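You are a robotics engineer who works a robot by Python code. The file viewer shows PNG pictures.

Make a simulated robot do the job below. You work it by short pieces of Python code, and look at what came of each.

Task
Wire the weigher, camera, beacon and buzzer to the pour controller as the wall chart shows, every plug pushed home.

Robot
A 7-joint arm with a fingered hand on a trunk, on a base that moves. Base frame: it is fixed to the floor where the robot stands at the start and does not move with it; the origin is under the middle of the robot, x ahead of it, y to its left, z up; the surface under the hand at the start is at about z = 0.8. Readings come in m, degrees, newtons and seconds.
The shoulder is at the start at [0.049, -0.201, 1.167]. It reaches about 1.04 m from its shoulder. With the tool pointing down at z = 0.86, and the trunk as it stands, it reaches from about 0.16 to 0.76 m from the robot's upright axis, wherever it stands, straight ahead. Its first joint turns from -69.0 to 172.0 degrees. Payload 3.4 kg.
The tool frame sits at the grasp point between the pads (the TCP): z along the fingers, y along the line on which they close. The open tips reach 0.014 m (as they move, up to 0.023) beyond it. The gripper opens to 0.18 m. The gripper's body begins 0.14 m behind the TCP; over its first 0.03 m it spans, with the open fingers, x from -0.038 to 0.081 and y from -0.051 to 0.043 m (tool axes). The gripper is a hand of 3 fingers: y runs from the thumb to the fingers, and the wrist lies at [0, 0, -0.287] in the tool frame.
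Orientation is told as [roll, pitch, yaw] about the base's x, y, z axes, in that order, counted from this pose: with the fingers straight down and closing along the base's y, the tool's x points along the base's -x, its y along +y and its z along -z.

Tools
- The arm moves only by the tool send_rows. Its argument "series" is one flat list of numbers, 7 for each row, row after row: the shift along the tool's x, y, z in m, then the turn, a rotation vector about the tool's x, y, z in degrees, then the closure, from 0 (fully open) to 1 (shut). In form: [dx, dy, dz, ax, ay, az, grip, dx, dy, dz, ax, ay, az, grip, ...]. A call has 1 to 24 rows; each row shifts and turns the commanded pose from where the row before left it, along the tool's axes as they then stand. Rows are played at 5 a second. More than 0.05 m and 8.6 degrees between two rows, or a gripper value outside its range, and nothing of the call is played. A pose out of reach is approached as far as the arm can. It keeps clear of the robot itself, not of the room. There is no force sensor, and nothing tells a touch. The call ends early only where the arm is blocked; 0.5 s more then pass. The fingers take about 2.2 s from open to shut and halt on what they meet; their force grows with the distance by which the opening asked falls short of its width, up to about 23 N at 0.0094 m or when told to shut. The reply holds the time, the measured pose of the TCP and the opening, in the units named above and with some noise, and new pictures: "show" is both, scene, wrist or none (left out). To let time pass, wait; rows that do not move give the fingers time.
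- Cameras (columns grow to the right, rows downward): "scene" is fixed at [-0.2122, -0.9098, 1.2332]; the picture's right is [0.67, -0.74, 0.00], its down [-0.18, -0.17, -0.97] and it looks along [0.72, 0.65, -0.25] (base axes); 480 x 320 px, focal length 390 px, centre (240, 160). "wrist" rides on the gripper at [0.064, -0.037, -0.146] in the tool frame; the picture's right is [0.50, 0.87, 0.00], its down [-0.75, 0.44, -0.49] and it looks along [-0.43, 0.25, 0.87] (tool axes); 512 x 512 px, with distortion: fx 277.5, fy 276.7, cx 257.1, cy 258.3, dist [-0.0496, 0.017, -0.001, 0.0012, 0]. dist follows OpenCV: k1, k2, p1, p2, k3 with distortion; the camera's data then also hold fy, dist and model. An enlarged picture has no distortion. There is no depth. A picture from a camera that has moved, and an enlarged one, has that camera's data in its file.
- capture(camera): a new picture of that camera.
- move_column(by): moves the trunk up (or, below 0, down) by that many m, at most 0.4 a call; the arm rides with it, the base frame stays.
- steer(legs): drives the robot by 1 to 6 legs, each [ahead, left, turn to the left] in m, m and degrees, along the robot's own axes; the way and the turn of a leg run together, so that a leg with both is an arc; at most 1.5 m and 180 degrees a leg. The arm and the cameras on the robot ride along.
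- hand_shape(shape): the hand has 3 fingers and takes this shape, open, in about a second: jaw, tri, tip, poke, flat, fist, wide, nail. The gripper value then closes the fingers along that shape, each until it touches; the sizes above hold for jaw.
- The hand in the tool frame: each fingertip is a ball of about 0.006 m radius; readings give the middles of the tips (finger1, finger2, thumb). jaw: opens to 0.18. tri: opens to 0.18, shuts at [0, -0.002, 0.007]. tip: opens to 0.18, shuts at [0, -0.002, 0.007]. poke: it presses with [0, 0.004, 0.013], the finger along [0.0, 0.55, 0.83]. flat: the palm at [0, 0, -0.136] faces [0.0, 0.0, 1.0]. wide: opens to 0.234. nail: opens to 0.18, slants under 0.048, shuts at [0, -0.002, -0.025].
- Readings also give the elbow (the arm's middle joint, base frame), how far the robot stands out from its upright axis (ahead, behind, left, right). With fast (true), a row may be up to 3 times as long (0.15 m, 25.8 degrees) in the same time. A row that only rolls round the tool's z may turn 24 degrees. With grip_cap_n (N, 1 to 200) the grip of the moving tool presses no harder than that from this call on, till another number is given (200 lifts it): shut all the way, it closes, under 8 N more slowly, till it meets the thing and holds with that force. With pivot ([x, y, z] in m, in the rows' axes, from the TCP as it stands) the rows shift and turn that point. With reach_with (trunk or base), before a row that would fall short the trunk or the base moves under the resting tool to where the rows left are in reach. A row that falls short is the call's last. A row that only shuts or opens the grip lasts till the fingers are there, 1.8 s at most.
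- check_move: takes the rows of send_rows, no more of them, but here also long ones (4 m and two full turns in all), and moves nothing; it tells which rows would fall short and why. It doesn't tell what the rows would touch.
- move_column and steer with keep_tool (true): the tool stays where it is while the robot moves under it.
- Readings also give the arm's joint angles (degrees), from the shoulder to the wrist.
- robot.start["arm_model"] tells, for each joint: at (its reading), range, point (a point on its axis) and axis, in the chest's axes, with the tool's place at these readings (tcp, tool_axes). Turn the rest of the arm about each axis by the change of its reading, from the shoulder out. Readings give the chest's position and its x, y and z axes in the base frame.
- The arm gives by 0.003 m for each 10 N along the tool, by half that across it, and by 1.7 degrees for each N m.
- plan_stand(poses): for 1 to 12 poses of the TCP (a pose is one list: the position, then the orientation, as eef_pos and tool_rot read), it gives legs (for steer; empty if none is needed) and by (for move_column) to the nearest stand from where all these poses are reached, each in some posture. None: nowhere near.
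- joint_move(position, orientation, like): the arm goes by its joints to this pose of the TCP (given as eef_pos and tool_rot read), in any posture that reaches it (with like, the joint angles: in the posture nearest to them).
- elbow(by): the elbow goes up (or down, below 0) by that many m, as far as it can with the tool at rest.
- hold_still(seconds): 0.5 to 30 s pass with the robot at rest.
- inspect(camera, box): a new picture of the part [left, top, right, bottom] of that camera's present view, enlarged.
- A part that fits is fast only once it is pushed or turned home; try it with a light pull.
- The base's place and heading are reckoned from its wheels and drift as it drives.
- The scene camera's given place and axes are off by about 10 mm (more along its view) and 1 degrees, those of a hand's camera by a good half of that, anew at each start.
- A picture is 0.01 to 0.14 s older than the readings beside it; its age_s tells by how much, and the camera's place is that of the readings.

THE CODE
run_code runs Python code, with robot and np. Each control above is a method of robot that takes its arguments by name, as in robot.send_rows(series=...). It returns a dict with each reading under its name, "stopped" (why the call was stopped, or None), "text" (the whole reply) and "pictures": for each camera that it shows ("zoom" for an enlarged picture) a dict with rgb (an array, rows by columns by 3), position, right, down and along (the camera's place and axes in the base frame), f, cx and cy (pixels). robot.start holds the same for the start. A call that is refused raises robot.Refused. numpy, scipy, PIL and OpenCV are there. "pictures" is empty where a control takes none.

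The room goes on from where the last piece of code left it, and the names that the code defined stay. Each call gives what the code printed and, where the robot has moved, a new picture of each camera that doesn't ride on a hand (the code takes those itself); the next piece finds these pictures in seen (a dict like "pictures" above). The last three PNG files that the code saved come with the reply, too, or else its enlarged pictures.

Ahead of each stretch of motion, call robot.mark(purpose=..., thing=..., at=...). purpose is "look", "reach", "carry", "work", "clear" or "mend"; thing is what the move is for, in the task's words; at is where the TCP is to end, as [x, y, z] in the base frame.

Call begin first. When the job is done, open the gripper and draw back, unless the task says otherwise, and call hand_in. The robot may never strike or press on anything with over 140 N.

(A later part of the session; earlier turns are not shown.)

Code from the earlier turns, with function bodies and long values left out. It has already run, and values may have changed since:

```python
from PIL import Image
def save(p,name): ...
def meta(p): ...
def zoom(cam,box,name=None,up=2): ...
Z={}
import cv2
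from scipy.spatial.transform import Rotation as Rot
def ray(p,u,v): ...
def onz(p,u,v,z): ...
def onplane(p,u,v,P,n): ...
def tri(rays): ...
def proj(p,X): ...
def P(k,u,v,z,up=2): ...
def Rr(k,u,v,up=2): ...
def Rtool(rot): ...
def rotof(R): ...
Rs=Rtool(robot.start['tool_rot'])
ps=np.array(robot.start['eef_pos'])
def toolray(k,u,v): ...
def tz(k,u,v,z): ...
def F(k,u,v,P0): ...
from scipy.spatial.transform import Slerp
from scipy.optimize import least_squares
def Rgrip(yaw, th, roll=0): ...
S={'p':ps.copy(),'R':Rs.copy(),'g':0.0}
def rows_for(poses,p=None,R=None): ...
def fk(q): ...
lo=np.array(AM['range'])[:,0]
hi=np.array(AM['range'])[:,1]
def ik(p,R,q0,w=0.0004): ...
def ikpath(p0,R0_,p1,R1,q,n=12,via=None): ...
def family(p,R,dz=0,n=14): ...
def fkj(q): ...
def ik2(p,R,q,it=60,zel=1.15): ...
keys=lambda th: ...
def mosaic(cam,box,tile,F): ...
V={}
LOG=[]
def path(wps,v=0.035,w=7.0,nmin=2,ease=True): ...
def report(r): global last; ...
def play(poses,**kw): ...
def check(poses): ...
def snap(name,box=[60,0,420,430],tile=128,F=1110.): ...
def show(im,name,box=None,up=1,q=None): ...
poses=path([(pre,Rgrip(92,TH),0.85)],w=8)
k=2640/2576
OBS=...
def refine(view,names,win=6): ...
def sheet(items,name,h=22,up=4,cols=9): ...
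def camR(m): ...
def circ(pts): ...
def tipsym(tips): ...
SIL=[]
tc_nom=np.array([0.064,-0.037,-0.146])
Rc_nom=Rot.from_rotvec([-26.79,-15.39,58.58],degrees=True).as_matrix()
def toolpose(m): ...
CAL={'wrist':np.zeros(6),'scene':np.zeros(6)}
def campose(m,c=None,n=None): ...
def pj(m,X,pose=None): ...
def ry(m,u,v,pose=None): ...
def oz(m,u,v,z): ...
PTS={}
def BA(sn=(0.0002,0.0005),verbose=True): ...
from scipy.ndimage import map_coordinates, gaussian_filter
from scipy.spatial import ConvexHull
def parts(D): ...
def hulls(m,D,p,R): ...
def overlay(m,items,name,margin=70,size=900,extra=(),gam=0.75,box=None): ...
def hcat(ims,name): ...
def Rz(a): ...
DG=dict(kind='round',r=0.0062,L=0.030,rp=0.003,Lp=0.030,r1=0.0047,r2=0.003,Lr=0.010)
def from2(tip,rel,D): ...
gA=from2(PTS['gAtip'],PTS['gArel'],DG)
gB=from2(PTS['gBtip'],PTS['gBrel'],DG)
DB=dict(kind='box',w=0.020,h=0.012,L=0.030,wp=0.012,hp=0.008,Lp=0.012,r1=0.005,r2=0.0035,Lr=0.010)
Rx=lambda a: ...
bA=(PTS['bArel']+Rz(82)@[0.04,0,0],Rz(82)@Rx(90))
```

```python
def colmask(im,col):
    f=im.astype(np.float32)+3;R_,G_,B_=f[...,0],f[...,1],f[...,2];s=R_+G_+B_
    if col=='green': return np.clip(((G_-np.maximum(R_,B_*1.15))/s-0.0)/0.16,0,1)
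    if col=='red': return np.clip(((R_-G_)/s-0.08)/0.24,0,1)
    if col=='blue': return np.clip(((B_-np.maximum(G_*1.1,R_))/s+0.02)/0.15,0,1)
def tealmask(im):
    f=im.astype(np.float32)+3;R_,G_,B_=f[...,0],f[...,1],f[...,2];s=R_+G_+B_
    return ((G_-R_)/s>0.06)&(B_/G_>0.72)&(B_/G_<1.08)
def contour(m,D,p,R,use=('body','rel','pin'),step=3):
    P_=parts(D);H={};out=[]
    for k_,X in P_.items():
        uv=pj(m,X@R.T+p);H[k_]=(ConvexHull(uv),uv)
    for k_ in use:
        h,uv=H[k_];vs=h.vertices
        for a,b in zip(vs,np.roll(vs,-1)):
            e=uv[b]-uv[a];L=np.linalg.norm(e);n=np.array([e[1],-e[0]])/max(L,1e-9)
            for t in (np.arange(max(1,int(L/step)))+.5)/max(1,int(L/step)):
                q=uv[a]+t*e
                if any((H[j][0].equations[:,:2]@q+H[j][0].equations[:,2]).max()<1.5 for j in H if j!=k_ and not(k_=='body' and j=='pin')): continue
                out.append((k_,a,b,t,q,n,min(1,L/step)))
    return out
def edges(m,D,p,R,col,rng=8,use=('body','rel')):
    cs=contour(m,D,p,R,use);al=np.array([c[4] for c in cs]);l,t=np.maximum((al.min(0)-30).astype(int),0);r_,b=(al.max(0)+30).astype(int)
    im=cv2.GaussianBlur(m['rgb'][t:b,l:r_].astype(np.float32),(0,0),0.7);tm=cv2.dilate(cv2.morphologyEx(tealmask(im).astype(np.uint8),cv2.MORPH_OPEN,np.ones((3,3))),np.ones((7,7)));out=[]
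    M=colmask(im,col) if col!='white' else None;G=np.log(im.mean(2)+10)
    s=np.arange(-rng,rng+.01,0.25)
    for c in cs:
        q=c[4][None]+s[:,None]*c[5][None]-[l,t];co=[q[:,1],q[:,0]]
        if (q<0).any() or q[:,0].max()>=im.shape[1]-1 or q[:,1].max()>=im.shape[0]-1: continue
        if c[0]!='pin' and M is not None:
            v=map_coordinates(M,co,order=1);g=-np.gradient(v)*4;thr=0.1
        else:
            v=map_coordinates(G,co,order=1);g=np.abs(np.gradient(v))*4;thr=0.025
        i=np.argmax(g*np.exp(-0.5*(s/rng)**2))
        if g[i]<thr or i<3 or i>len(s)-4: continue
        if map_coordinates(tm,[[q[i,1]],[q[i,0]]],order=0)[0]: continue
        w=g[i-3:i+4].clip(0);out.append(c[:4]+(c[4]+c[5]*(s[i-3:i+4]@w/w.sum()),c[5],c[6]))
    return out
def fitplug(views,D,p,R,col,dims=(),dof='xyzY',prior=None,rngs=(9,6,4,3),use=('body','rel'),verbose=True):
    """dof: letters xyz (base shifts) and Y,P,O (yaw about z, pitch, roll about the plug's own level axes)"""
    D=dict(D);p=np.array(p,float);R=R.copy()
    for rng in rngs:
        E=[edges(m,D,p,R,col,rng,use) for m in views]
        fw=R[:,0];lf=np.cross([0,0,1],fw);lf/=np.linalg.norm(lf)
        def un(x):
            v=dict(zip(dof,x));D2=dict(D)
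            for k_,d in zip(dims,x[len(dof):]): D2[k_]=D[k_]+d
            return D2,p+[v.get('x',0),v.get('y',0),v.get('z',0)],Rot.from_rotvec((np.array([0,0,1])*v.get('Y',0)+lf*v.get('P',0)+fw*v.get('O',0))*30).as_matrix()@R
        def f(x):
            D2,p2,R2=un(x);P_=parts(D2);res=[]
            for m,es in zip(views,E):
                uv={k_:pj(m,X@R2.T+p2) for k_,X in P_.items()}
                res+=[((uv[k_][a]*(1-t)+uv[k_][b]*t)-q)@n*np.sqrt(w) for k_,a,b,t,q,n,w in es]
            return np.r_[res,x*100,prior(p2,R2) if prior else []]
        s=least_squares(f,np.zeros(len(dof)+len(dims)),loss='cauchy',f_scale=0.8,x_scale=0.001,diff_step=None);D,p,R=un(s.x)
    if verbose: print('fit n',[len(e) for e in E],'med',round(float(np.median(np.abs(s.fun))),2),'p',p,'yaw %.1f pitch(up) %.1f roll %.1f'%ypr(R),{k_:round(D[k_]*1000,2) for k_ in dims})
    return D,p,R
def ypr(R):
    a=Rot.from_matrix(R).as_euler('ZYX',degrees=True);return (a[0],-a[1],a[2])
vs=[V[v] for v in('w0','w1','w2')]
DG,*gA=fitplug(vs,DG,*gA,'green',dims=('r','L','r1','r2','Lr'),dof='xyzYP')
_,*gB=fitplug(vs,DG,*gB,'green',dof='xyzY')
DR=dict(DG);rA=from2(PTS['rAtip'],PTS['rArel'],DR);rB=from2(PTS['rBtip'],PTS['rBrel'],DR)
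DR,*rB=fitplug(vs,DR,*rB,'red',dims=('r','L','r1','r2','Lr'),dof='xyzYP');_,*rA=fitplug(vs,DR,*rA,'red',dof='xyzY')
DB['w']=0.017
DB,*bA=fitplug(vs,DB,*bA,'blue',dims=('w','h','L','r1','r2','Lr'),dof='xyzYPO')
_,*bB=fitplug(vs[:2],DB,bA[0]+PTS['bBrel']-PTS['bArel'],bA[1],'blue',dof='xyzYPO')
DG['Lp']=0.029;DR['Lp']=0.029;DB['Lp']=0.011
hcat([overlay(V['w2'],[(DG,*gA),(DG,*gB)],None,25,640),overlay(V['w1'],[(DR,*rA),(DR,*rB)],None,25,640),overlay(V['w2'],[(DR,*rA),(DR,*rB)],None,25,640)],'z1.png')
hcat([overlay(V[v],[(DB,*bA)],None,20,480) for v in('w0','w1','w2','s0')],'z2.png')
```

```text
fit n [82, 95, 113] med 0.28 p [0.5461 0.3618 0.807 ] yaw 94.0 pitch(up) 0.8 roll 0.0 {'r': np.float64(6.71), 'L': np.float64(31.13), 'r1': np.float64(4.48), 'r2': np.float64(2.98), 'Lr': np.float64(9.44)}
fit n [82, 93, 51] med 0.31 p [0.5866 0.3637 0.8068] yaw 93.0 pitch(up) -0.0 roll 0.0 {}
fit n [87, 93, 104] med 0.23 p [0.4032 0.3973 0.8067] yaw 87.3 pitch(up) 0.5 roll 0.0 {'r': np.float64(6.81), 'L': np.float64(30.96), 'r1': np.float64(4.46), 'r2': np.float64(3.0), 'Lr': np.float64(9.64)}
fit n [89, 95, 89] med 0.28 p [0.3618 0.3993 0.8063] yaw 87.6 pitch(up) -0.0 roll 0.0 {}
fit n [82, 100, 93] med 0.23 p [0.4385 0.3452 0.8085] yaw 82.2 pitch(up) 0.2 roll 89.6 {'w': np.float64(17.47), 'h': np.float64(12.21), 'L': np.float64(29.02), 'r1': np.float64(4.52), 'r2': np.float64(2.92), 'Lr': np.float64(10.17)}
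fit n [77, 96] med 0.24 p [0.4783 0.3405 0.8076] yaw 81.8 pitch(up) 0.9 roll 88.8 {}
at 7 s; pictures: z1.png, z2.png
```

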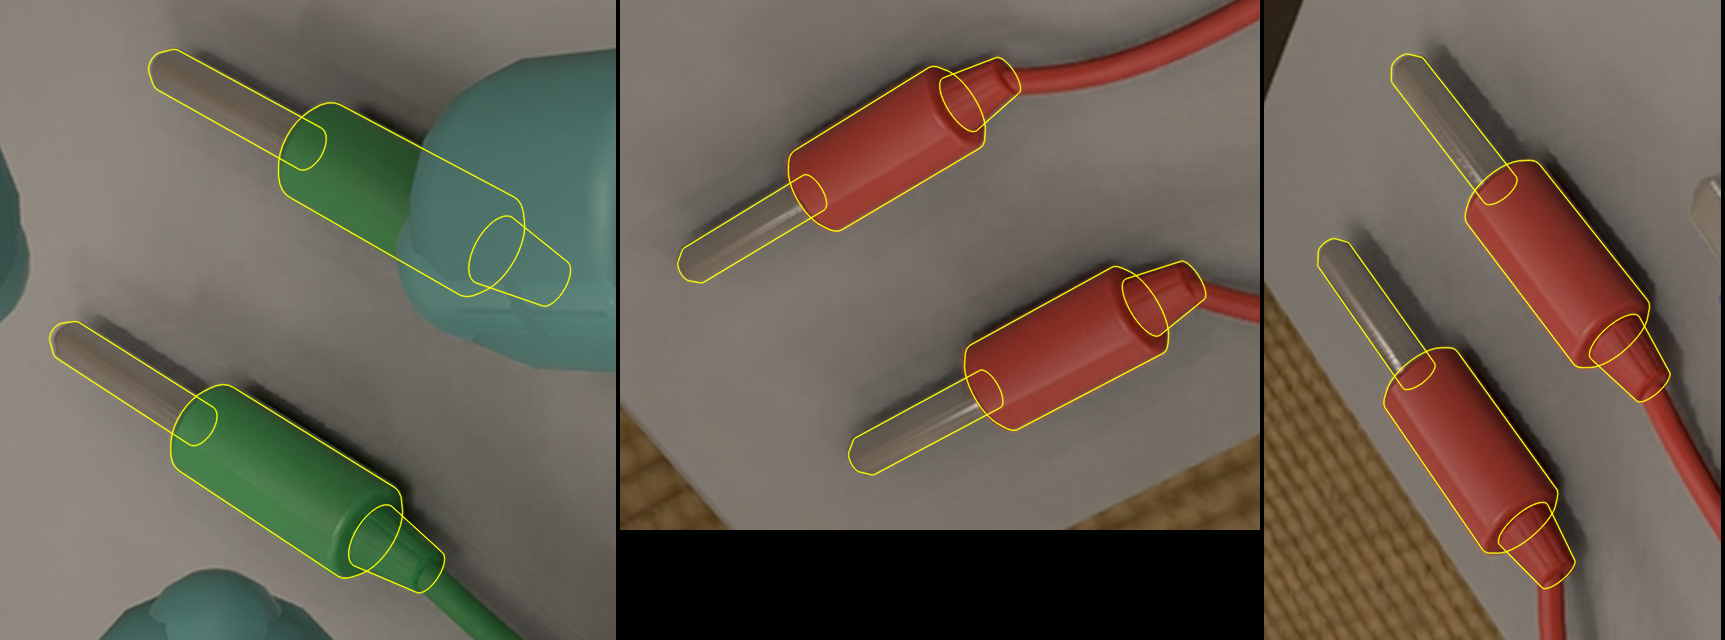

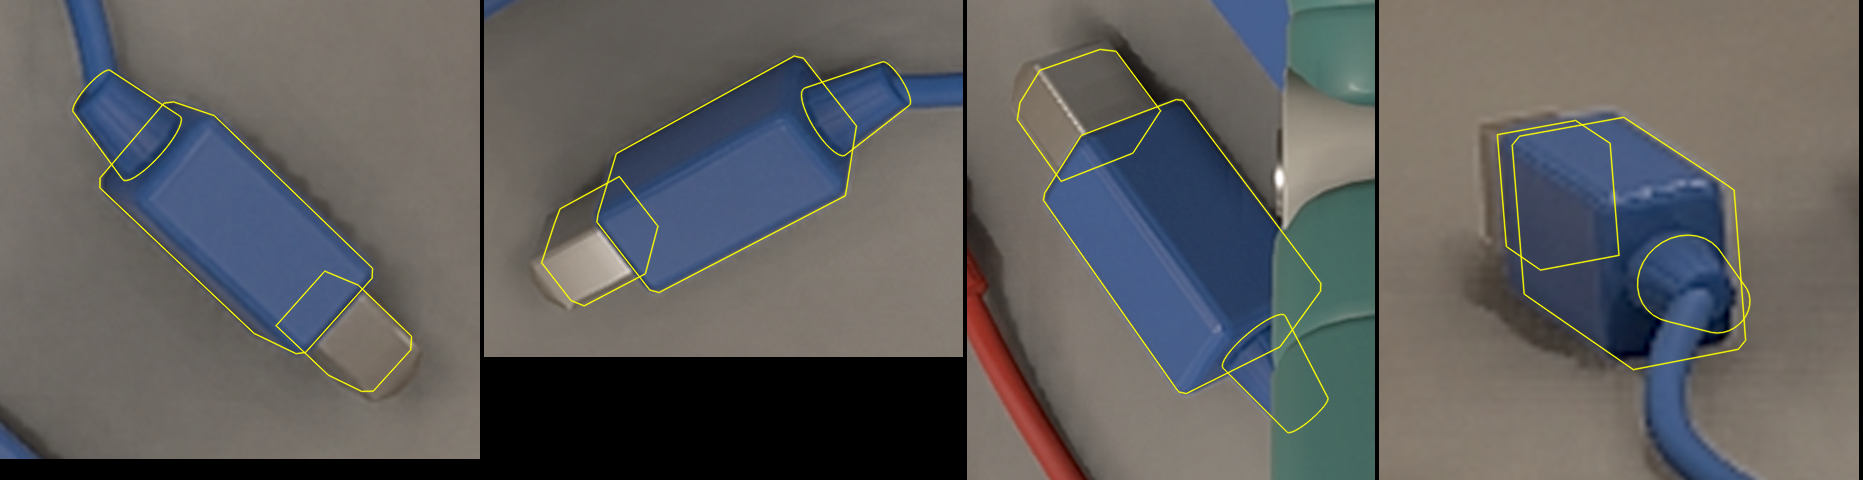

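```python
DG.update(r=0.0067,L=0.031,Lp=0.0285,Lr=0.0095,r1=0.0045,r2=0.003);DR=dict(DG);DB.update(w=0.0174,h=0.0122,L=0.029,Lp=0.0125,Lr=0.010,r1=0.0045,r2=0.003)
qn=np.array(last['joint angles']);a,B,_,_=fkj(qn);print(a,last['eef_pos'],rotof(B),last['tool_rot'])
pm,Rm=toolpose(V['w2']);print('pose from picture',pm,rotof(Rm))
print('row 11 cmd',poses[10][0],rotof(poses[10][1]))
def graspose(plug,th,a=-0.023,dz=0.0,rc=0.0147):
    p,R=plug;yaw=ypr(R)[0];G=Rgrip(yaw,th);c=p+Rz(yaw)@[a,0,0]+[0,0,dz]
    return c-G@[0,0.5*rc,0.0072],G
def selfmotion(p,R,q,base=(0,0,0,0)):
    # solutions along the self-motion curve, starting near q (no limit on joint 7)
    global lo,hi
    Rb=Rz(base[3]);p=Rb.T@(p-np.array(base[:3]));R=Rb.T@R;out=[]
    def corr(q):
        for k in range(40):
            a,B,pts,J=fkj(q);e=np.r_[p-a,0.3*Rot.from_matrix(R@B.T).as_rotvec()]
            if np.linalg.norm(e)<1e-4: break
            dq=J.T@np.linalg.solve(J@J.T+1e-5*np.eye(6),e);q=q+np.degrees(dq*min(1,0.15/np.abs(dq).max()))
        return q,np.linalg.norm(e),pts,J
    q0,e,pts,J=corr(np.array(q,float))
    if e>1e-3: return []
    for sgn in(1,-1):
        q=q0;n0=np.linalg.svd(J)[2][-1]*sgn;br=[]
        for k in range(14):
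            q,e,pts,J2=corr(q);br.append((np.round(q),np.round(Rb@pts[3]+base[:3],2),round(np.linalg.svd(J2)[1][-1],3)))
            n=np.linalg.svd(J2)[2][-1];n*=np.sign(n@n0);n0=n;q=q+n*14
        out=br[::-1]+out[1:] if out else br
    return out
for nm,pl in(('B',gB),('A',gA)):
    print(nm)
    for s_ in selfmotion(*graspose(pl,45),qn): print('  ',*s_)
```

```text
[0.5863 0.2921 0.9074] [0.5919, 0.2913, 0.904] [-47.3123  -1.7363 170.5954] [-47.4, -2.0, 170.5]
pose from picture [0.5905 0.2909 0.9042] [-47.4178  -2.0386 170.5392]
row 11 cmd [0.5912 0.294  0.897 ] [-48.2051  -1.4393 174.4894]
B
   [ 117.  -33. -169.   54.  242.  -45. -281.] [0.36 0.01 1.25] 0.08
   [ 116.  -30. -162.   55.  232.  -41. -278.] [ 0.37 -0.    1.25] 0.082
   [ 115.  -26. -155.   57.  222.  -37. -274.] [ 0.38 -0.02  1.25] 0.084
   [ 114.  -23. -148.   58.  211.  -34. -270.] [ 0.39 -0.04  1.25] 0.087
   [ 113.  -20. -142.   60.  201.  -31. -264.] [ 0.4  -0.05  1.25] 0.091
   [ 111.  -17. -137.   62.  190.  -29. -258.] [ 0.4  -0.07  1.24] 0.094
   [ 110.  -14. -132.   65.  180.  -27. -252.] [ 0.41 -0.08  1.24] 0.094
   [ 108.  -12. -128.   67.  169.  -26. -245.] [ 0.41 -0.1   1.23] 0.092
   [ 106.  -10. -125.   69.  158.  -25. -237.] [ 0.42 -0.11  1.22] 0.087
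   [ 104.   -7. -121.   71.  148.  -25. -230.] [ 0.42 -0.12  1.21] 0.08
   [ 101.   -5. -117.   73.  137.  -26. -223.] [ 0.43 -0.14  1.19] 0.073
   [  98.   -3. -113.   75.  126.  -28. -217.] [ 0.43 -0.15  1.17] 0.066
   [  94.   -1. -108.   76.  116.  -31. -211.] [ 0.43 -0.16  1.15] 0.062
   [  90.    1. -101.   77.  106.  -35. -208.] [ 0.43 -0.17  1.12] 0.062
   [  84.    2.  -94.   77.   98.  -41. -205.] [ 0.43 -0.18  1.09] 0.067
   [  78.    2.  -87.   77.   90.  -47. -205.] [ 0.42 -0.18  1.06] 0.074
   [  73.    1.  -78.   77.   83.  -53. -205.] [ 0.41 -0.18  1.02] 0.081
   [  67.   -1.  -70.   77.   76.  -60. -207.] [ 0.39 -0.16  0.99] 0.089
   [  61.   -4.  -62.   76.   69.  -66. -209.] [ 0.37 -0.15  0.97] 0.096
   [  56.   -7.  -54.   76.   62.  -72. -212.] [ 0.35 -0.13  0.94] 0.102
   [  52.  -12.  -46.   75.   55.  -78. -216.] [ 0.33 -0.1   0.93] 0.107
   [  49.  -17.  -39.   74.   48.  -83. -220.] [ 0.31 -0.07  0.92] 0.11
   [  46.  -22.  -31.   73.   40.  -87. -225.] [ 0.3  -0.04  0.92] 0.111
   [  44.  -28.  -24.   71.   32.  -90. -230.] [ 0.28 -0.01  0.92] 0.111
   [  43.  -33.  -16.   70.   24.  -93. -236.] [0.26 0.02 0.93] 0.109
   [  43.  -39.   -8.   68.   16.  -94. -241.] [0.25 0.04 0.95] 0.106
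   [  44.  -44.    1.   66.    8.  -95. -247.] [0.25 0.06 0.97] 0.103
A
   [  35.  -42.  -10.   77.   12.  -98. -243.] [0.22 0.06 0.94] 0.117
   [  36.  -36.  -17.   78.   20.  -97. -237.] [0.23 0.03 0.92] 0.122
   [  37.  -30.  -24.   80.   28.  -95. -231.] [0.24 0.   0.9 ] 0.125
   [  39.  -24.  -31.   81.   36.  -92. -225.] [ 0.26 -0.03  0.89] 0.127
   [  42.  -18.  -38.   83.   43.  -88. -219.] [ 0.28 -0.07  0.89] 0.126
   [  46.  -12.  -45.   84.   50.  -83. -214.] [ 0.31 -0.1   0.9 ] 0.123
   [  50.   -7.  -52.   84.   57.  -77. -210.] [ 0.33 -0.13  0.91] 0.118
   [  56.   -3.  -60.   85.   63.  -70. -206.] [ 0.35 -0.15  0.93] 0.111
   [  61.    0.  -67.   86.   69.  -64. -203.] [ 0.37 -0.17  0.96] 0.102
   [  67.    3.  -75.   86.   75.  -57. -200.] [ 0.39 -0.19  0.99] 0.093
   [  74.    4.  -83.   86.   81.  -50. -198.] [ 0.41 -0.2   1.03] 0.083
   [  80.    5.  -91.   86.   87.  -43. -197.] [ 0.42 -0.2   1.06] 0.072
   [  86.    4.  -99.   86.   94.  -36. -197.] [ 0.43 -0.2   1.1 ] 0.063
   [  92.    3. -106.   86.  102.  -30. -199.] [ 0.43 -0.19  1.14] 0.056
   [  97.    1. -112.   86.  111.  -25. -203.] [ 0.43 -0.18  1.17] 0.055
   [ 101.   -2. -116.   85.  121.  -21. -208.] [ 0.43 -0.16  1.19] 0.06
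   [ 104.   -4. -120.   83.  132.  -19. -215.] [ 0.43 -0.15  1.21] 0.069
   [ 107.   -6. -122.   82.  142.  -19. -223.] [ 0.42 -0.14  1.22] 0.079
   [ 109.   -8. -125.   80.  153.  -19. -231.] [ 0.42 -0.12  1.23] 0.09
   [ 110.  -10. -127.   78.  164.  -19. -239.] [ 0.42 -0.11  1.24] 0.099
   [ 112.  -12. -130.   76.  174.  -20. -247.] [ 0.41 -0.1   1.25] 0.105
   [ 113.  -14. -133.   73.  185.  -22. -255.] [ 0.4  -0.09  1.26] 0.106
   [ 115.  -16. -137.   71.  195.  -24. -262.] [ 0.4  -0.07  1.27] 0.103
   [ 116.  -19. -141.   69.  206.  -26. -269.] [ 0.39 -0.06  1.27] 0.098
   [ 118.  -22. -146.   67.  216.  -29. -275.] [ 0.38 -0.04  1.28] 0.093
   [ 119.  -25. -152.   66.  227.  -33. -280.] [ 0.37 -0.02  1.28] 0.089
   [ 121.  -29. -159.   65.  237.  -37. -284.] [ 0.36 -0.    1.28] 0.087
at 7 s; pictures: none, as the robot has not moved
```

```python
print(robot.check_move(series=[0,0,0,0,0,0,0.8])['text']); print([pm+Rm@t for t in np.array(last['fingertips'])])
def now(sync=False):
    m=robot.capture(camera='wrist')['pictures']['wrist'];p,R=toolpose(m)
    if sync: S['p']=p;S['R']=R
    return p,R
now(True);S['g']=0.8
R240=Rz(240)
def Rg(yaw,th,roll=0): return Rgrip(yaw,th,roll)@R240
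def pinch(rc): return R240.T@np.array([0,0.5*rc,0.0072])   # middle between the two pinching balls, tool frame
def graspose(plug,th,a=-0.023,z=0.8078,rc=0.0148):
    p,R=plug;yaw=ypr(R)[0];T=Rg(yaw,th);c=p+Rz(yaw)@[a,0,0];c[2]=z
    return c-T@pinch(rc),T
TH=48
gp,gR=graspose(gB,TH);print(gp)
pre=gp+Rz(93)@[-0.012,0,0.04]
n=15;vel=np.minimum(np.minimum(np.arange(n)+1,n-np.arange(n))/3.,1);ts=np.cumsum(vel)/vel.sum()
sl=Slerp([0,1],Rot.from_matrix([S['R'],Rgrip(93,TH)]))
poses=[(S['p']+(pre-S['p'])*t,sl(min(t,1)).as_matrix()@Rz(240*t),0.8+0.06*t) for t in ts]
c=check(poses+[(gp,gR,0.86)]);print(c)
def go(poses,**kw):
    c=check(poses)
    if 'every row is in reach' not in c: print('NOT PLAYED:',c);return None
    return play(poses,**kw)
if 'every row' in c:
    robot.mark(purpose='reach',thing='green lead, first plug',at=gp.tolist())
    r=go(poses,fast=True)
    m=snap('w3',[150,150,380,380]);p,R=toolpose(m);print('err',(p-S['p'])*1000,Rot.from_matrix(R@S['R'].T).as_rotvec(degrees=True))
    overlay(m,[(DG,*gA),(DG,*gB)],'z1.png',200)
```

```text
every row is in reach
fingertips at the last pose, as now bent (base frame): [[0.608, 0.285, 0.891], [0.569, 0.292, 0.892], [0.594, 0.312, 0.918]]
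[array([0.6098, 0.2852, 0.8897]), array([0.5704, 0.2909, 0.8916]), array([0.5945, 0.3121, 0.9173])]
[0.5878 0.3403 0.8181]
every row is in reach
t 11.0 pos [0.5883, 0.3297, 0.8566] err mm [-0.1  1.3 -1.5] rot err [ 0.11 -0.06 -0.29] w 0.0261 stopped None
  tips [[0.0169, 0.0091, 0.0069], [-0.0168, 0.01, 0.0074], [0.0005, -0.0203, 0.0068]] q [105.2, -0.7, -115.4, 80.0, 137.7, -23.8, 17.5] elbow [0.431, -0.1662, 1.2154] chest [0.0334, -0.0018, 1.1664]
err [-1.639   0.8805  0.3885] [ 0.033   0.01   -0.1534]
z1.png origin -107 -141 up 1.104
at 11 s; pictures: scene, z1.png
```

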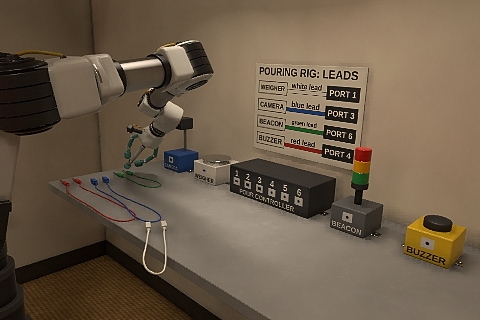

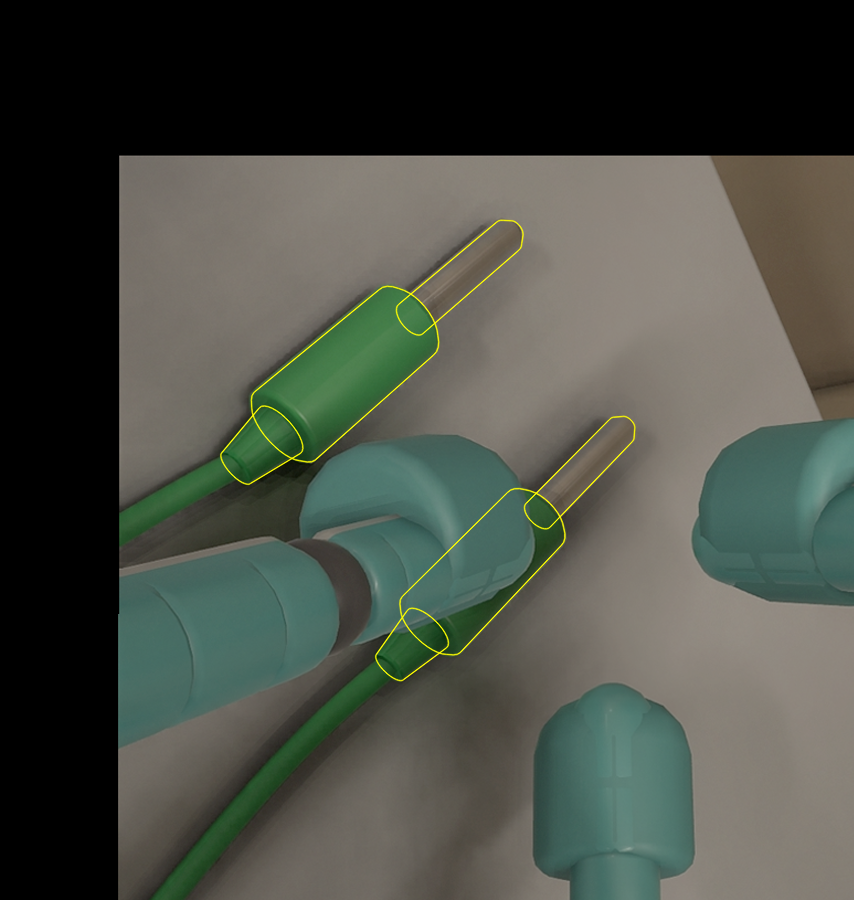

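```python
now(True)
def err():
    p,R=now();print('true-cmd mm',np.round((p-S['p'])*1000,2),'deg',np.round(Rot.from_matrix(R@S['R'].T).as_rotvec(degrees=True),2));return p,R
def tipsW(p,R,r=None): return np.array([p+R@t for t in np.array((r or last)['fingertips'])])
r=go(path([(gp+[0,0,0.003],gR,0.86)],v=0.012))
p,R=err();print(tipsW(p,R))
m=snap('w4',[190,190,340,340],tile=150,F=1110.)
overlay(m,[(DG,*gA),(DG,*gB)],'z1.png',100)
Z['t']=zoom('scene',[105,150,165,190],'z2.png')
```

```text
t 12.6 pos [0.5885, 0.339, 0.8222] err mm [ 0.7 -1.3  1.1] rot err [ 0.09 -0.18 -0.15] w 0.0261 stopped None
  tips [[0.0169, 0.0091, 0.0069], [-0.0168, 0.01, 0.0074], [0.0005, -0.0203, 0.0068]] q [100.7, -2.7, -115.5, 76.5, 135.3, -23.2, 16.6] elbow [0.433, -0.1538, 1.1882] chest [0.0335, -0.0017, 1.1664]
true-cmd mm [ 0.06 -0.3   0.02] deg [ 0.02 -0.05 -0.11]
[[0.5864 0.358  0.8308]
 [0.6049 0.34   0.8091]
 [0.5701 0.3377 0.8094]]
z1.png origin -123 -244 up 1.288
at 13 s; pictures: scene, z1.png, z2.png
```

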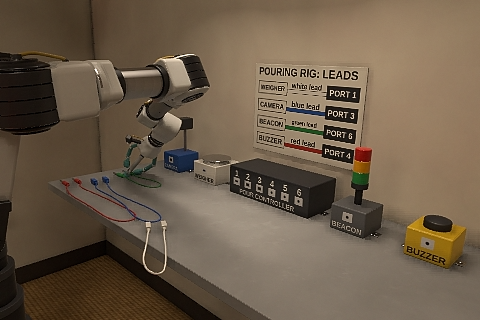

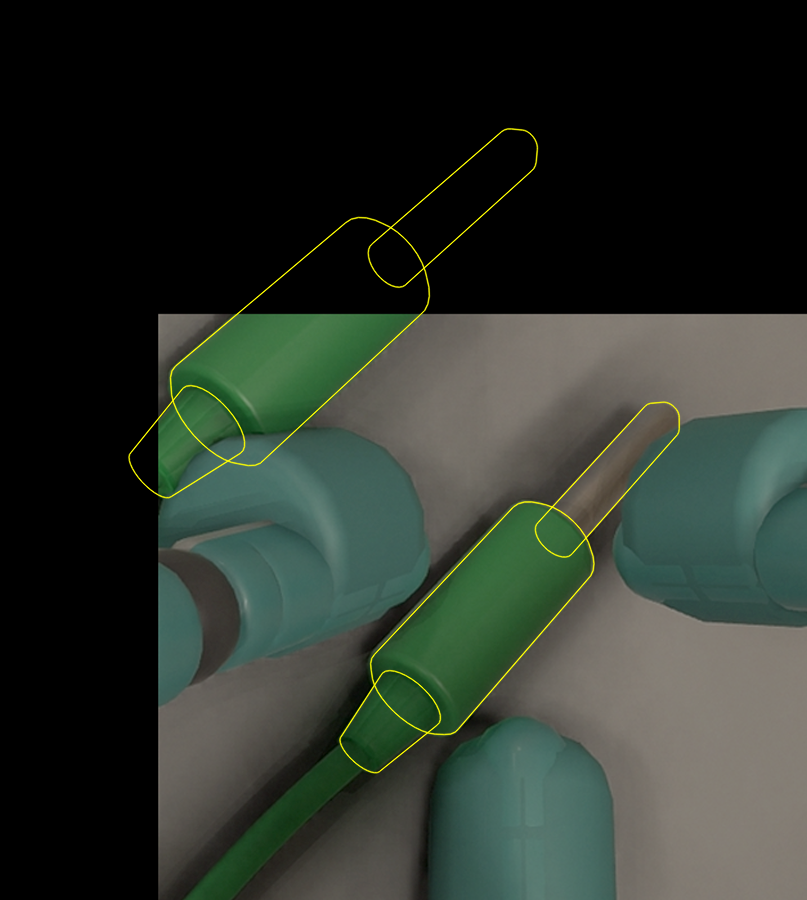

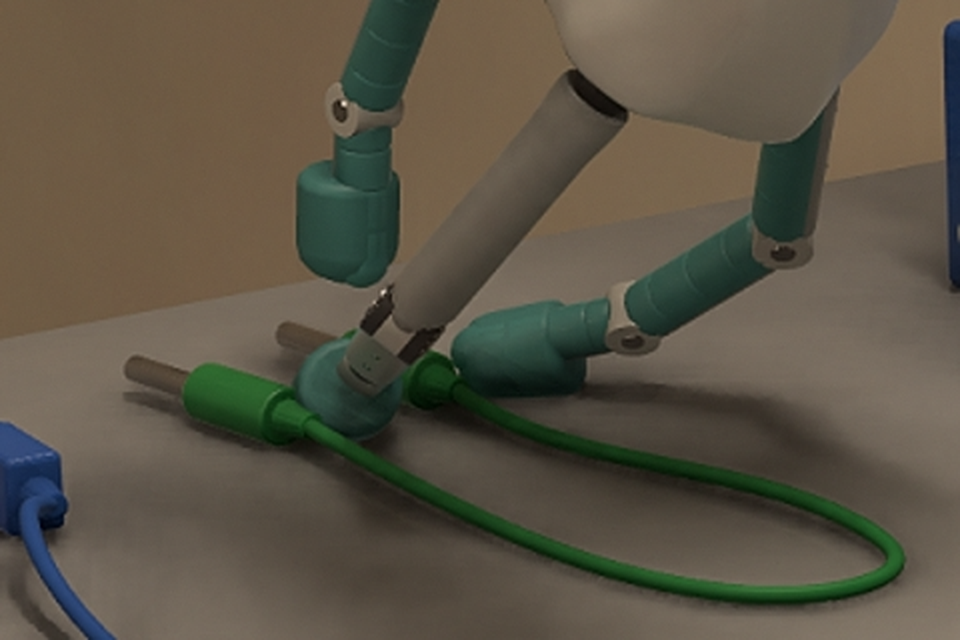

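```python
r=go([(gp+[0,0.0003,0.0003],gR,0.87),(gp+[0,0.0003,0.0003],gR,0.95),(gp+[0,0.0003,0.0003],gR,0.95),(gp+[0,0.0003,0.0003],gR,0.95)])
print(r['text'])
p,R=err();print(tipsW(p,R))
def snap1(name,box=[195,195,335,335]):
    return snap(name,box,tile=box[2]-box[0],F=1110.)
m=snap1('w5')
a=overlay(m,[(DG,*gB)],None,100,700)
_,p1,R1=fitplug([m],DG,*gB,'green',dof='xyYP')
b=overlay(m,[(DG,p1,R1)],None,100,700);hcat([a,b],'z1.png')
Z['t']=zoom('scene',[105,150,165,190],'z2.png')
```

```text
t 14.4 pos [0.59, 0.3401, 0.8217] err mm [ 2.2 -0.5  3.3] rot err [ 0.27 -0.22 -0.08] w 0.0123 stopped None
  tips [[0.0019, -0.0002, 0.0033], [-0.0021, 0.0075, 0.0045], [0.0003, -0.0095, 0.0053]] q [100.4, -2.7, -115.5, 76.3, 135.1, -23.1, 16.6] elbow [0.4311, -0.1521, 1.1832] chest [0.0335, -0.0017, 1.1666]
clock: 14.4
eef_pos: [0.59, 0.3401, 0.8217]
tool_rot: [29.5, 40.1, -46.0]
gripper_width: 0.0123
shape: jaw
fingertips: [[0.0019, -0.0002, 0.0033], [-0.0021, 0.0075, 0.0045], [0.0003, -0.0095, 0.0053]]
joint angles: [100.4, -2.7, -115.5, 76.3, 135.1, -23.1, 16.6]
elbow: [0.4311, -0.1521, 1.1832]
joints allow a turn about the tool's z of: [170.0, -200.0]
trunk travel left (down, up): [-0.275, 0.267]
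robot x, y, heading: [-0.0025, -0.0001, 0.1]
stands out: [0.651, 0.255, 0.356, 0.268]
chest position: [0.0335, -0.0017, 1.1666]
chest axes: [[0.9949, 0.0002, -0.1006], [0.0, 1.0, 0.0017], [0.1006, -0.0017, 0.9949]]
true-cmd mm [ 0.26 -1.01  0.9 ] deg [ 0.15 -0.11 -0.22]
[[0.5868 0.3431 0.8183]
 [0.5954 0.3446 0.8178]
 [0.5797 0.3402 0.8124]]
fit n [26] med 0.36 p [0.5843 0.3608 0.8068] yaw 93.4 pitch(up) -9.4 roll -0.2 {}
at 14 s; pictures: scene, z1.png, z2.png
```

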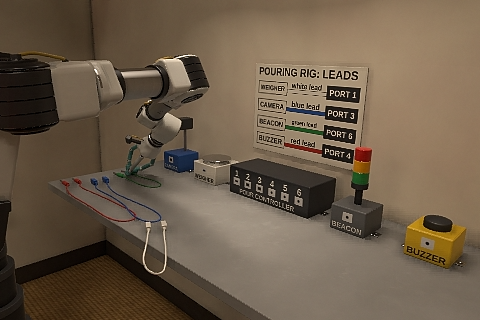

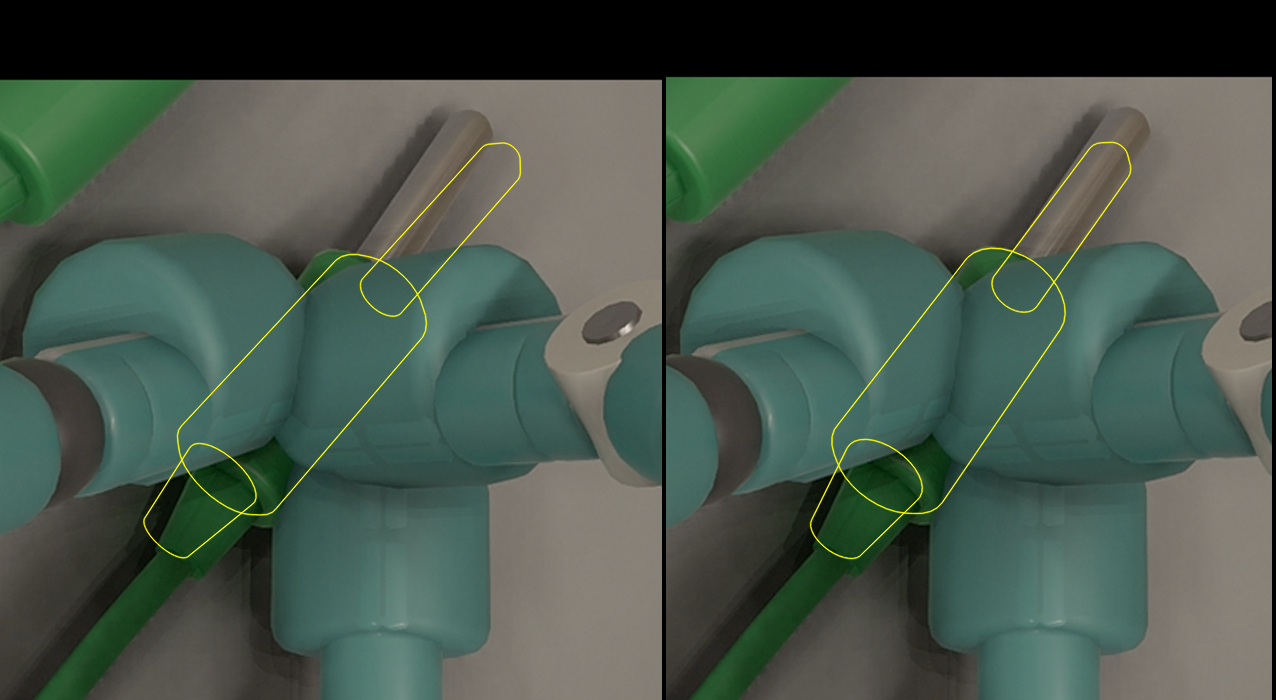

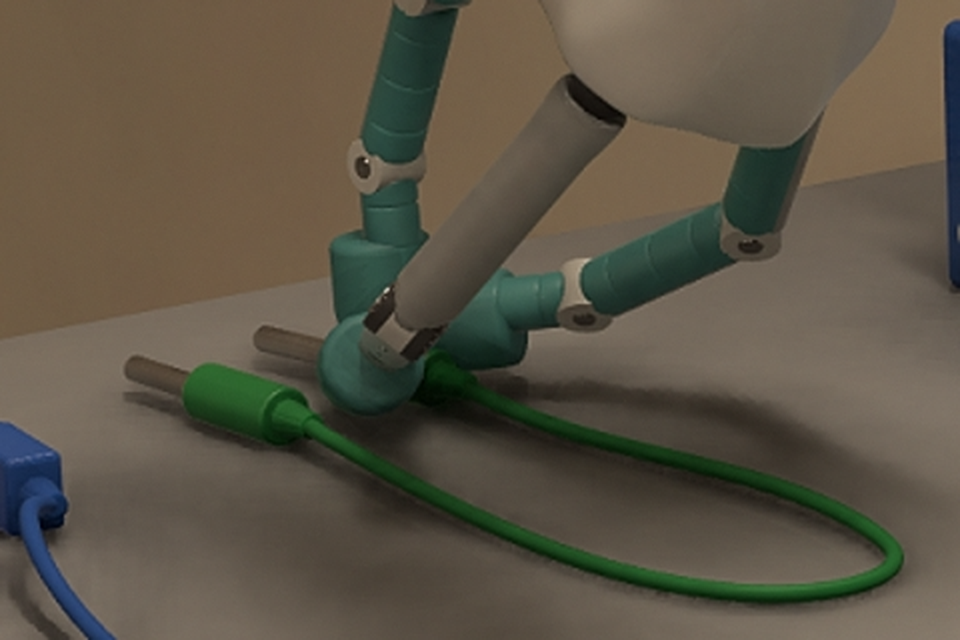

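```python
robot.mark(purpose='mend',thing='green lead, first plug',at=gp.tolist())
r=go([(gp+[0,0,0.001],gR,0.86)]*3)
p,R=err();print(tipsW(p,R))
m=snap1('w6')
_,p1,R1=fitplug([m],DG,gB[0]+[-0.001,0.002,0],Rz(3)@gB[1],'green',dof='xyY',rngs=(14,9,6,4))
overlay(m,[(DG,p1,R1)],'z1.png',100,700)
```

```text
t 15.7 pos [0.5896, 0.3401, 0.8204] err mm [ 1.8 -0.2  1.3] rot err [ 0.04 -0.13 -0.09] w 0.0266 stopped None
  tips [[0.0161, 0.0095, 0.0077], [-0.0168, 0.0105, 0.0074], [0.0, -0.0189, 0.0069]] q [100.3, -2.8, -115.5, 76.1, 135.1, -23.3, 16.5] elbow [0.4344, -0.1563, 1.1831] chest [0.034, -0.0013, 1.1666]
true-cmd mm [1.36 0.36 0.69] deg [ 0.07 -0.12 -0.27]
[[0.5884 0.3589 0.8286]
 [0.6067 0.3408 0.808 ]
 [0.5729 0.3387 0.8081]]
fit n [169] med 0.31 p [0.585  0.3642 0.8068] yaw 99.0 pitch(up) -0.0 roll 0.0 {}
z1.png origin 30 -80 up 1.349
at 16 s; pictures: scene, z1.png
```

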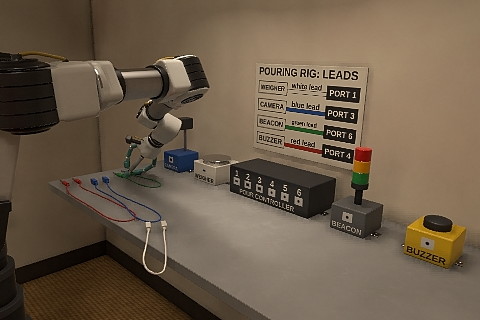

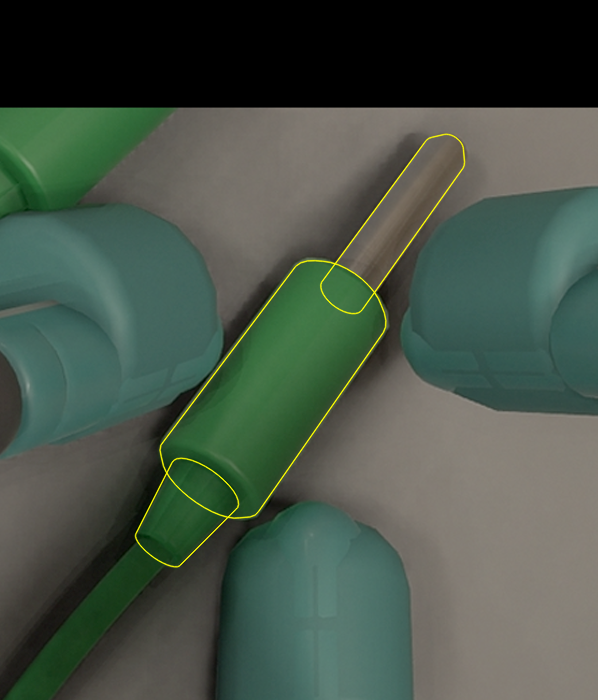

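```python
gB=[p1,R1];now(True)
gp,gR=graspose(gB,TH,z=0.8080)
def tipsG(r=None):
    t=np.array((r or last)['fingertips']);print('   r',np.round(np.hypot(t[:,0],t[:,1])*1000,1),'z',np.round(t[:,2]*1000,1),'tang',np.round([(Rz(-a)@v)[1]*1000 for a,v in zip((30,150,270),t)],1))
r=go(path([(gp,gR,0.87)],v=0.01,w=3,nmin=3,ease=False)+[(gp,gR,0.908)]*2,grip_cap_n=8);tipsG()
p,R=err();print(tipsW(p,R))
m=snap1('w7')
_,p1,R1=fitplug([m],DG,*gB,'green',dof='xyY')
overlay(m,[(DG,p1,R1)],'z1.png',100,700)
```

```text
t 17.7 pos [0.5881, 0.3401, 0.8182] err mm [-0.5 -1.  -0.1] rot err [0.01 0.18 0.02] w 0.0162 stopped None
  tips [[0.0137, 0.0086, 0.0073], [-0.0136, 0.0077, 0.0085], [0.0, -0.015, 0.0076]] q [95.2, -2.6, -108.1, 69.3, 134.0, -34.6, 7.7] elbow [0.4331, -0.1535, 1.15] chest [0.0342, -0.0009, 1.1671]
   r [16.2 15.6 15. ] z [7.3 8.5 7.6] tang [0.6 0.1 0. ]
true-cmd mm [-0.69 -0.14 -0.67] deg [0.01 0.26 0.09]
[[0.586  0.3571 0.8248]
 [0.601  0.3441 0.806 ]
 [0.575  0.3395 0.8071]]
fit n [105] med 0.29 p [0.5846 0.3653 0.8068] yaw 98.2 pitch(up) -0.0 roll 0.0 {}
z1.png origin 36 -52 up 1.446
at 18 s; pictures: scene, z1.png
```

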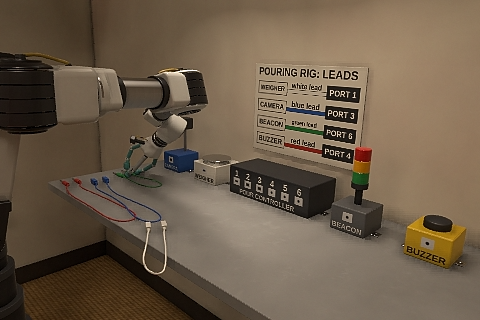

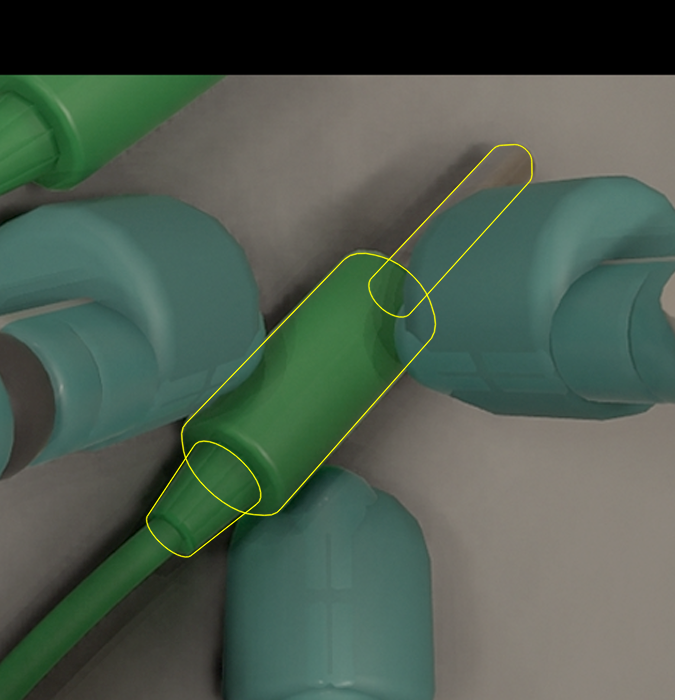

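```python
gB=[p1,R1]
r=go([(gp,gR,0.928)]*3);tipsG()
p,R=err();print(tipsW(p,R))
m=snap1('w8')
_,p1,R1=fitplug([m],DG,*gB,'green',dof='xyY')
overlay(m,[(DG,*gB)],'z1.png',100,700)
```

```text
t 18.6 pos [0.5879, 0.3402, 0.8177] err mm [-0.7 -0.9 -0.6] rot err [-0.05  0.23  0.08] w 0.0137 stopped None
  tips [[0.0063, 0.0044, 0.0049], [-0.0104, 0.0068, 0.0072], [0.0006, -0.0127, 0.0066]] q [95.1, -2.6, -108.2, 69.4, 134.0, -34.6, 7.7] elbow [0.4331, -0.1535, 1.15] chest [0.0343, -0.0008, 1.167]
   r [ 7.7 12.4 12.7] z [4.9 7.2 6.6] tang [ 0.7 -0.7  0.6]
true-cmd mm [-0.87 -0.09 -1.13] deg [-0.02  0.28  0.11]
[[0.5871 0.3498 0.8196]
 [0.5984 0.3443 0.8081]
 [0.5764 0.3402 0.8085]]
fit n [59] med 0.38 p [0.5836 0.366  0.8068] yaw 100.6 pitch(up) -0.0 roll 0.0 {}
z1.png origin 39 -51 up 1.443
at 19 s; pictures: scene, z1.png
```

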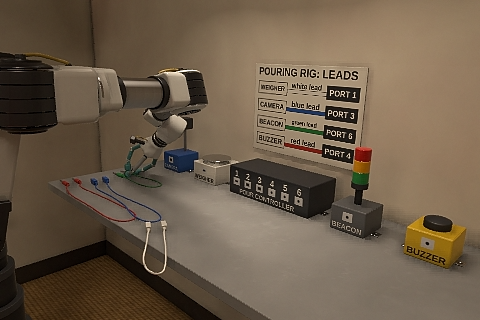

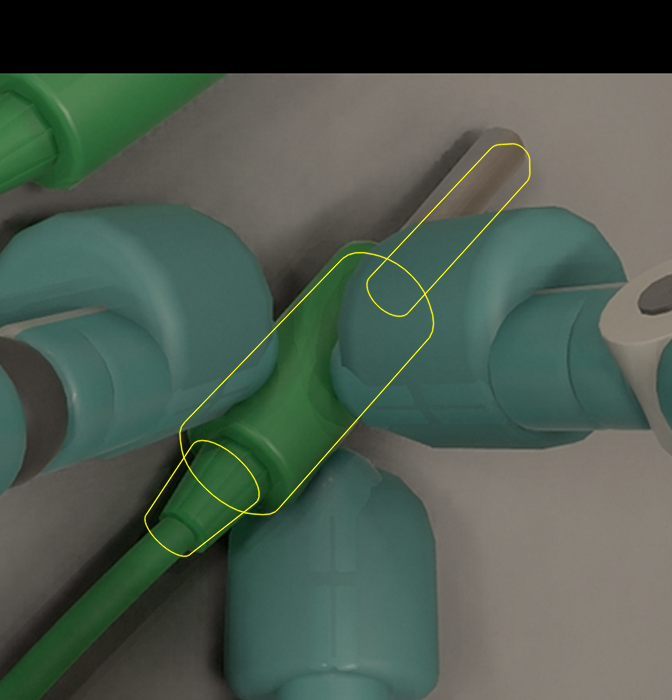

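```python
robot.mark(purpose='carry',thing='green lead, first plug',at=[0.665,-0.335,0.855])
r=go(path([(gp+[0,-0.004,0.03],gR,0.928)],v=0.01));tipsG()
p,R=err();print(tipsW(p,R))
m=snap1('w9')
p8,R8=toolpose(V['w8'])
def intool(pl,p,R): return R.T@(pl[0]-p),R.T@pl[1]
def inworld(h,p,R): return p+R@h[0],R@h[1]
H=intool((p1+[0,0,0.0005],R1),p8,R8)
pl=inworld(H,p,R)
ms=mosaic('scene',[105,140,165,180],60,2340.);V['s9']=ms
hcat([overlay(m,[(DG,*pl)],None,100,700),overlay(ms,[(DG,*pl)],None,60,700)],'z1.png')
```

```text
t 20.4 pos [0.5869, 0.3363, 0.8478] err mm [-1.7 -0.8 -0.5] rot err [0.01 0.18 0.02] w 0.0146 stopped None
  tips [[0.0082, 0.0053, 0.0051], [-0.0121, 0.0066, 0.0068], [0.0006, -0.0127, 0.0066]] q [98.3, -1.5, -108.1, 71.8, 135.5, -34.9, 9.2] elbow [0.4312, -0.161, 1.1772] chest [0.0338, -0.0015, 1.1682]
   r [ 9.8 13.8 12.7] z [5.1 6.8 6.6] tang [0.5 0.3 0.6]
true-cmd mm [-1.96 -1.52  0.81] deg [-0.07  0.27  0.18]
[[0.5855 0.3458 0.853 ]
 [0.5982 0.3377 0.8392]
 [0.5753 0.3348 0.8404]]
at 20 s; pictures: scene, z1.png
```

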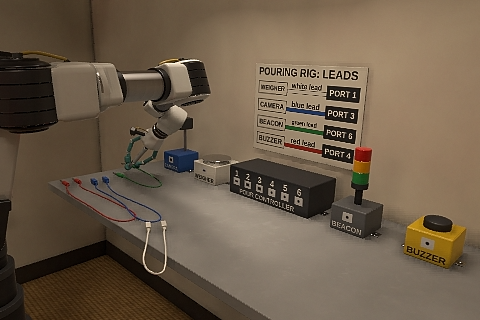

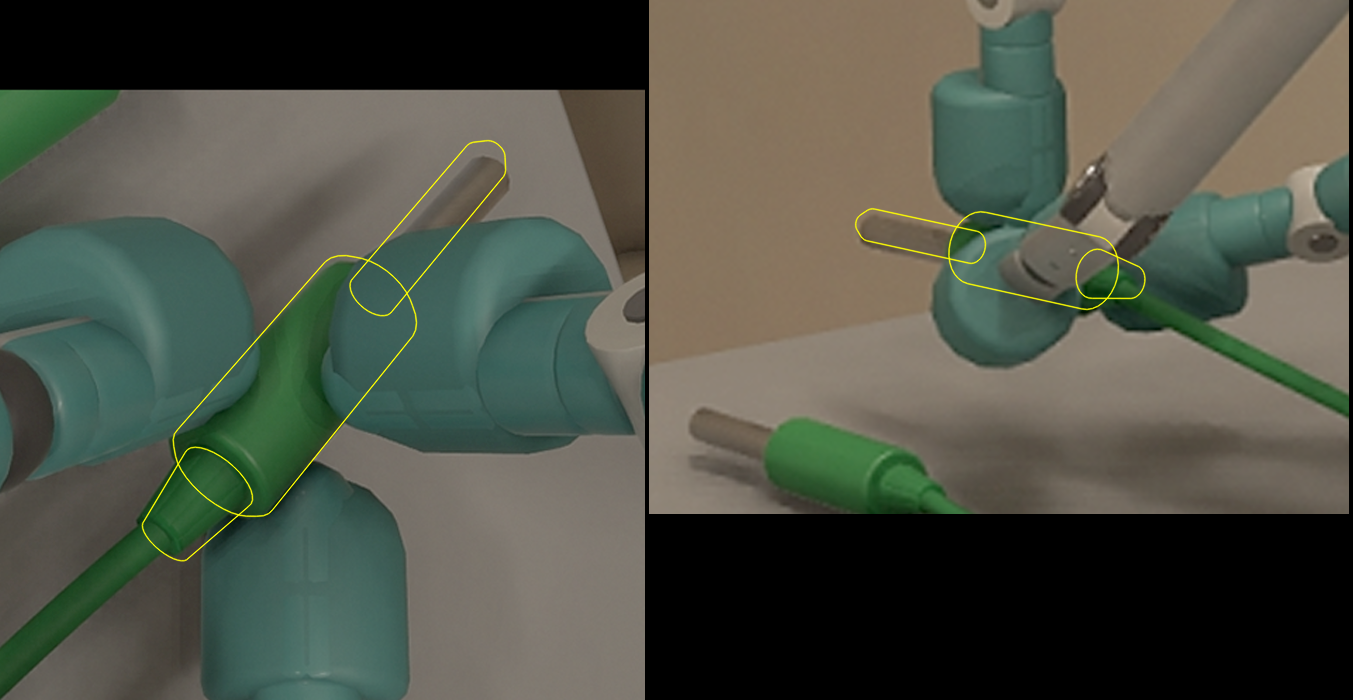

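```python
FY=-2.54;FN=Rz(FY)[:,0];FL=Rz(FY)[:,1];FP=np.mean([PTS[n] for n in('p2a','p2b','p2c','p2d')],0)
def onface(m,u,v,P0=None):
    o,d=ry(m,u,v);P0=FP if P0 is None else P0;return o+d*((P0-o)@FN)/(d@FN)
SOCK={n:onface(V['s0'],u*k,v*k) for n,(u,v) in {'camera':(767,321),'weigher':(961,385),'p1':(1152,447),'p2':(1216,468),'p3':(1284,490),'p4':(1356,514),'p5':(1432,539),'p6':(1513,565),'beacon':(1799,658),'buzzer':(2268,812)}.items()}
def plate(c,w=0.028,h=0.024,yaw=None):
    L=FL if yaw is None else Rz(yaw)[:,1];return np.array([c+L*w/2*a+np.array([0,0,h/2*b]) for a,b in((1,1),(-1,1),(-1,-1),(1,-1))])
def plate_edges(m,c,rng,w,h,yaw=None):
    C=pj(m,plate(c,w,h,yaw));G=gaussian_filter(m['rgb'].astype(np.float32).mean(2),0.7);out=[];s=np.arange(-rng,rng+.01,0.25)
    l,t=np.maximum((C.min(0)-40).astype(int),0);r_,b=(C.max(0)+40).astype(int)
    tm=cv2.dilate(cv2.morphologyEx(tealmask(m['rgb']).astype(np.uint8),cv2.MORPH_OPEN,np.ones((3,3))),np.ones((9,9)))
    for i in range(4):
        a,b_=C[i],C[(i+1)%4];e=b_-a;L=np.linalg.norm(e);n=np.array([e[1],-e[0]])/L
        if n@(a-C.mean(0))<0:n=-n
        for t_ in np.linspace(0.1,0.9,int(min(30,max(5,L/3)))):
            q=(a+t_*e)[None]+s[:,None]*n
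            if (q<2).any() or q[:,0].max()>G.shape[1]-3 or q[:,1].max()>G.shape[0]-3: continue
            v=map_coordinates(G,[q[:,1],q[:,0]],order=1);g=np.abs(np.gradient(v))*4;j=np.argmax(g*np.exp(-0.5*(s/rng)**2))
            if g[j]<1.0 or j<3 or j>len(s)-4 or v.min()<3 or map_coordinates(tm,[[q[j,1]],[q[j,0]]],order=0)[0]: continue
            ww=g[j-3:j+4];out.append((i,t_,a+t_*e+n*(s[j-3:j+4]@ww/ww.sum()),n))
    return out
def fitplate(views,c,w=0.028,h=0.024,dof='nlz',rngs=(7,4,3),verbose=True):
    c=np.array(c,float)
    for rng in rngs:
        E=[plate_edges(m,c,rng,w,h) for m in views]
        def un(x):
            v=dict(zip(dof,x));return c+FN*v.get('n',0)+FL*v.get('l',0)+[0,0,v.get('z',0)],w+v.get('w',0),h+v.get('h',0)
        def f(x):
            res=[];Pl=plate(*un(x))
            for m,es in zip(views,E):
                C=pj(m,Pl);res+=[(C[i]*(1-t)+C[(i+1)%4]*t-q)@n for i,t,q,n in es]
            return np.r_[res,x*50]
        s=least_squares(f,np.zeros(len(dof)),loss='cauchy',f_scale=0.6,x_scale=0.001);c,w,h=un(s.x)
    if verbose: print('plate n',[len(e) for e in E],'med %.2f'%np.median(np.abs(s.fun)),c,'off plane %.2f'%((c-FP)@FN*1000),'size %.2f %.2f'%(w*1000,h*1000))
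    return c
for n in SOCK:
    print(n,end=' ');SOCK[n]=fitplate([V['s0']],SOCK[n],dof='lzwh')
fitplate([V[v] for v in('w0','w1','w2')],PTS['cH'],dof='nlzwh')
```

```text
camera plate n [39] med 0.06 [0.7354 0.2872 0.8446] off plane 0.00 size 28.05 24.27
weigher plate n [45] med 0.04 [0.7265 0.0879 0.8441] off plane -0.00 size 27.68 24.19
p1 plate n [51] med 0.06 [ 0.7192 -0.0767  0.8437] off plane 0.00 size 28.25 24.26
p2 plate n [54] med 0.08 [ 0.717  -0.1266  0.8436] off plane -0.00 size 28.15 24.31
p3 plate n [56] med 0.07 [ 0.7148 -0.1766  0.8435] off plane -0.00 size 28.14 24.27
p4 plate n [58] med 0.07 [ 0.7126 -0.2266  0.8433] off plane 0.00 size 28.19 24.28
p5 plate n [60] med 0.08 [ 0.7103 -0.2766  0.8432] off plane -0.00 size 28.16 24.30
p6 plate n [63] med 0.05 [ 0.7081 -0.3266  0.8431] off plane -0.00 size 28.16 24.30
beacon plate n [74] med 0.05 [ 0.7012 -0.4818  0.8427] off plane 0.00 size 28.23 24.29
buzzer plate n [93] med 0.06 [ 0.6923 -0.6824  0.8421] off plane 0.00 size 28.36 24.34
plate n [52, 82, 78] med 0.27 [0.7344 0.2863 0.8469] off plane -0.96 size 27.74 23.78
at 20 s; pictures: none, as the robot has not moved
```

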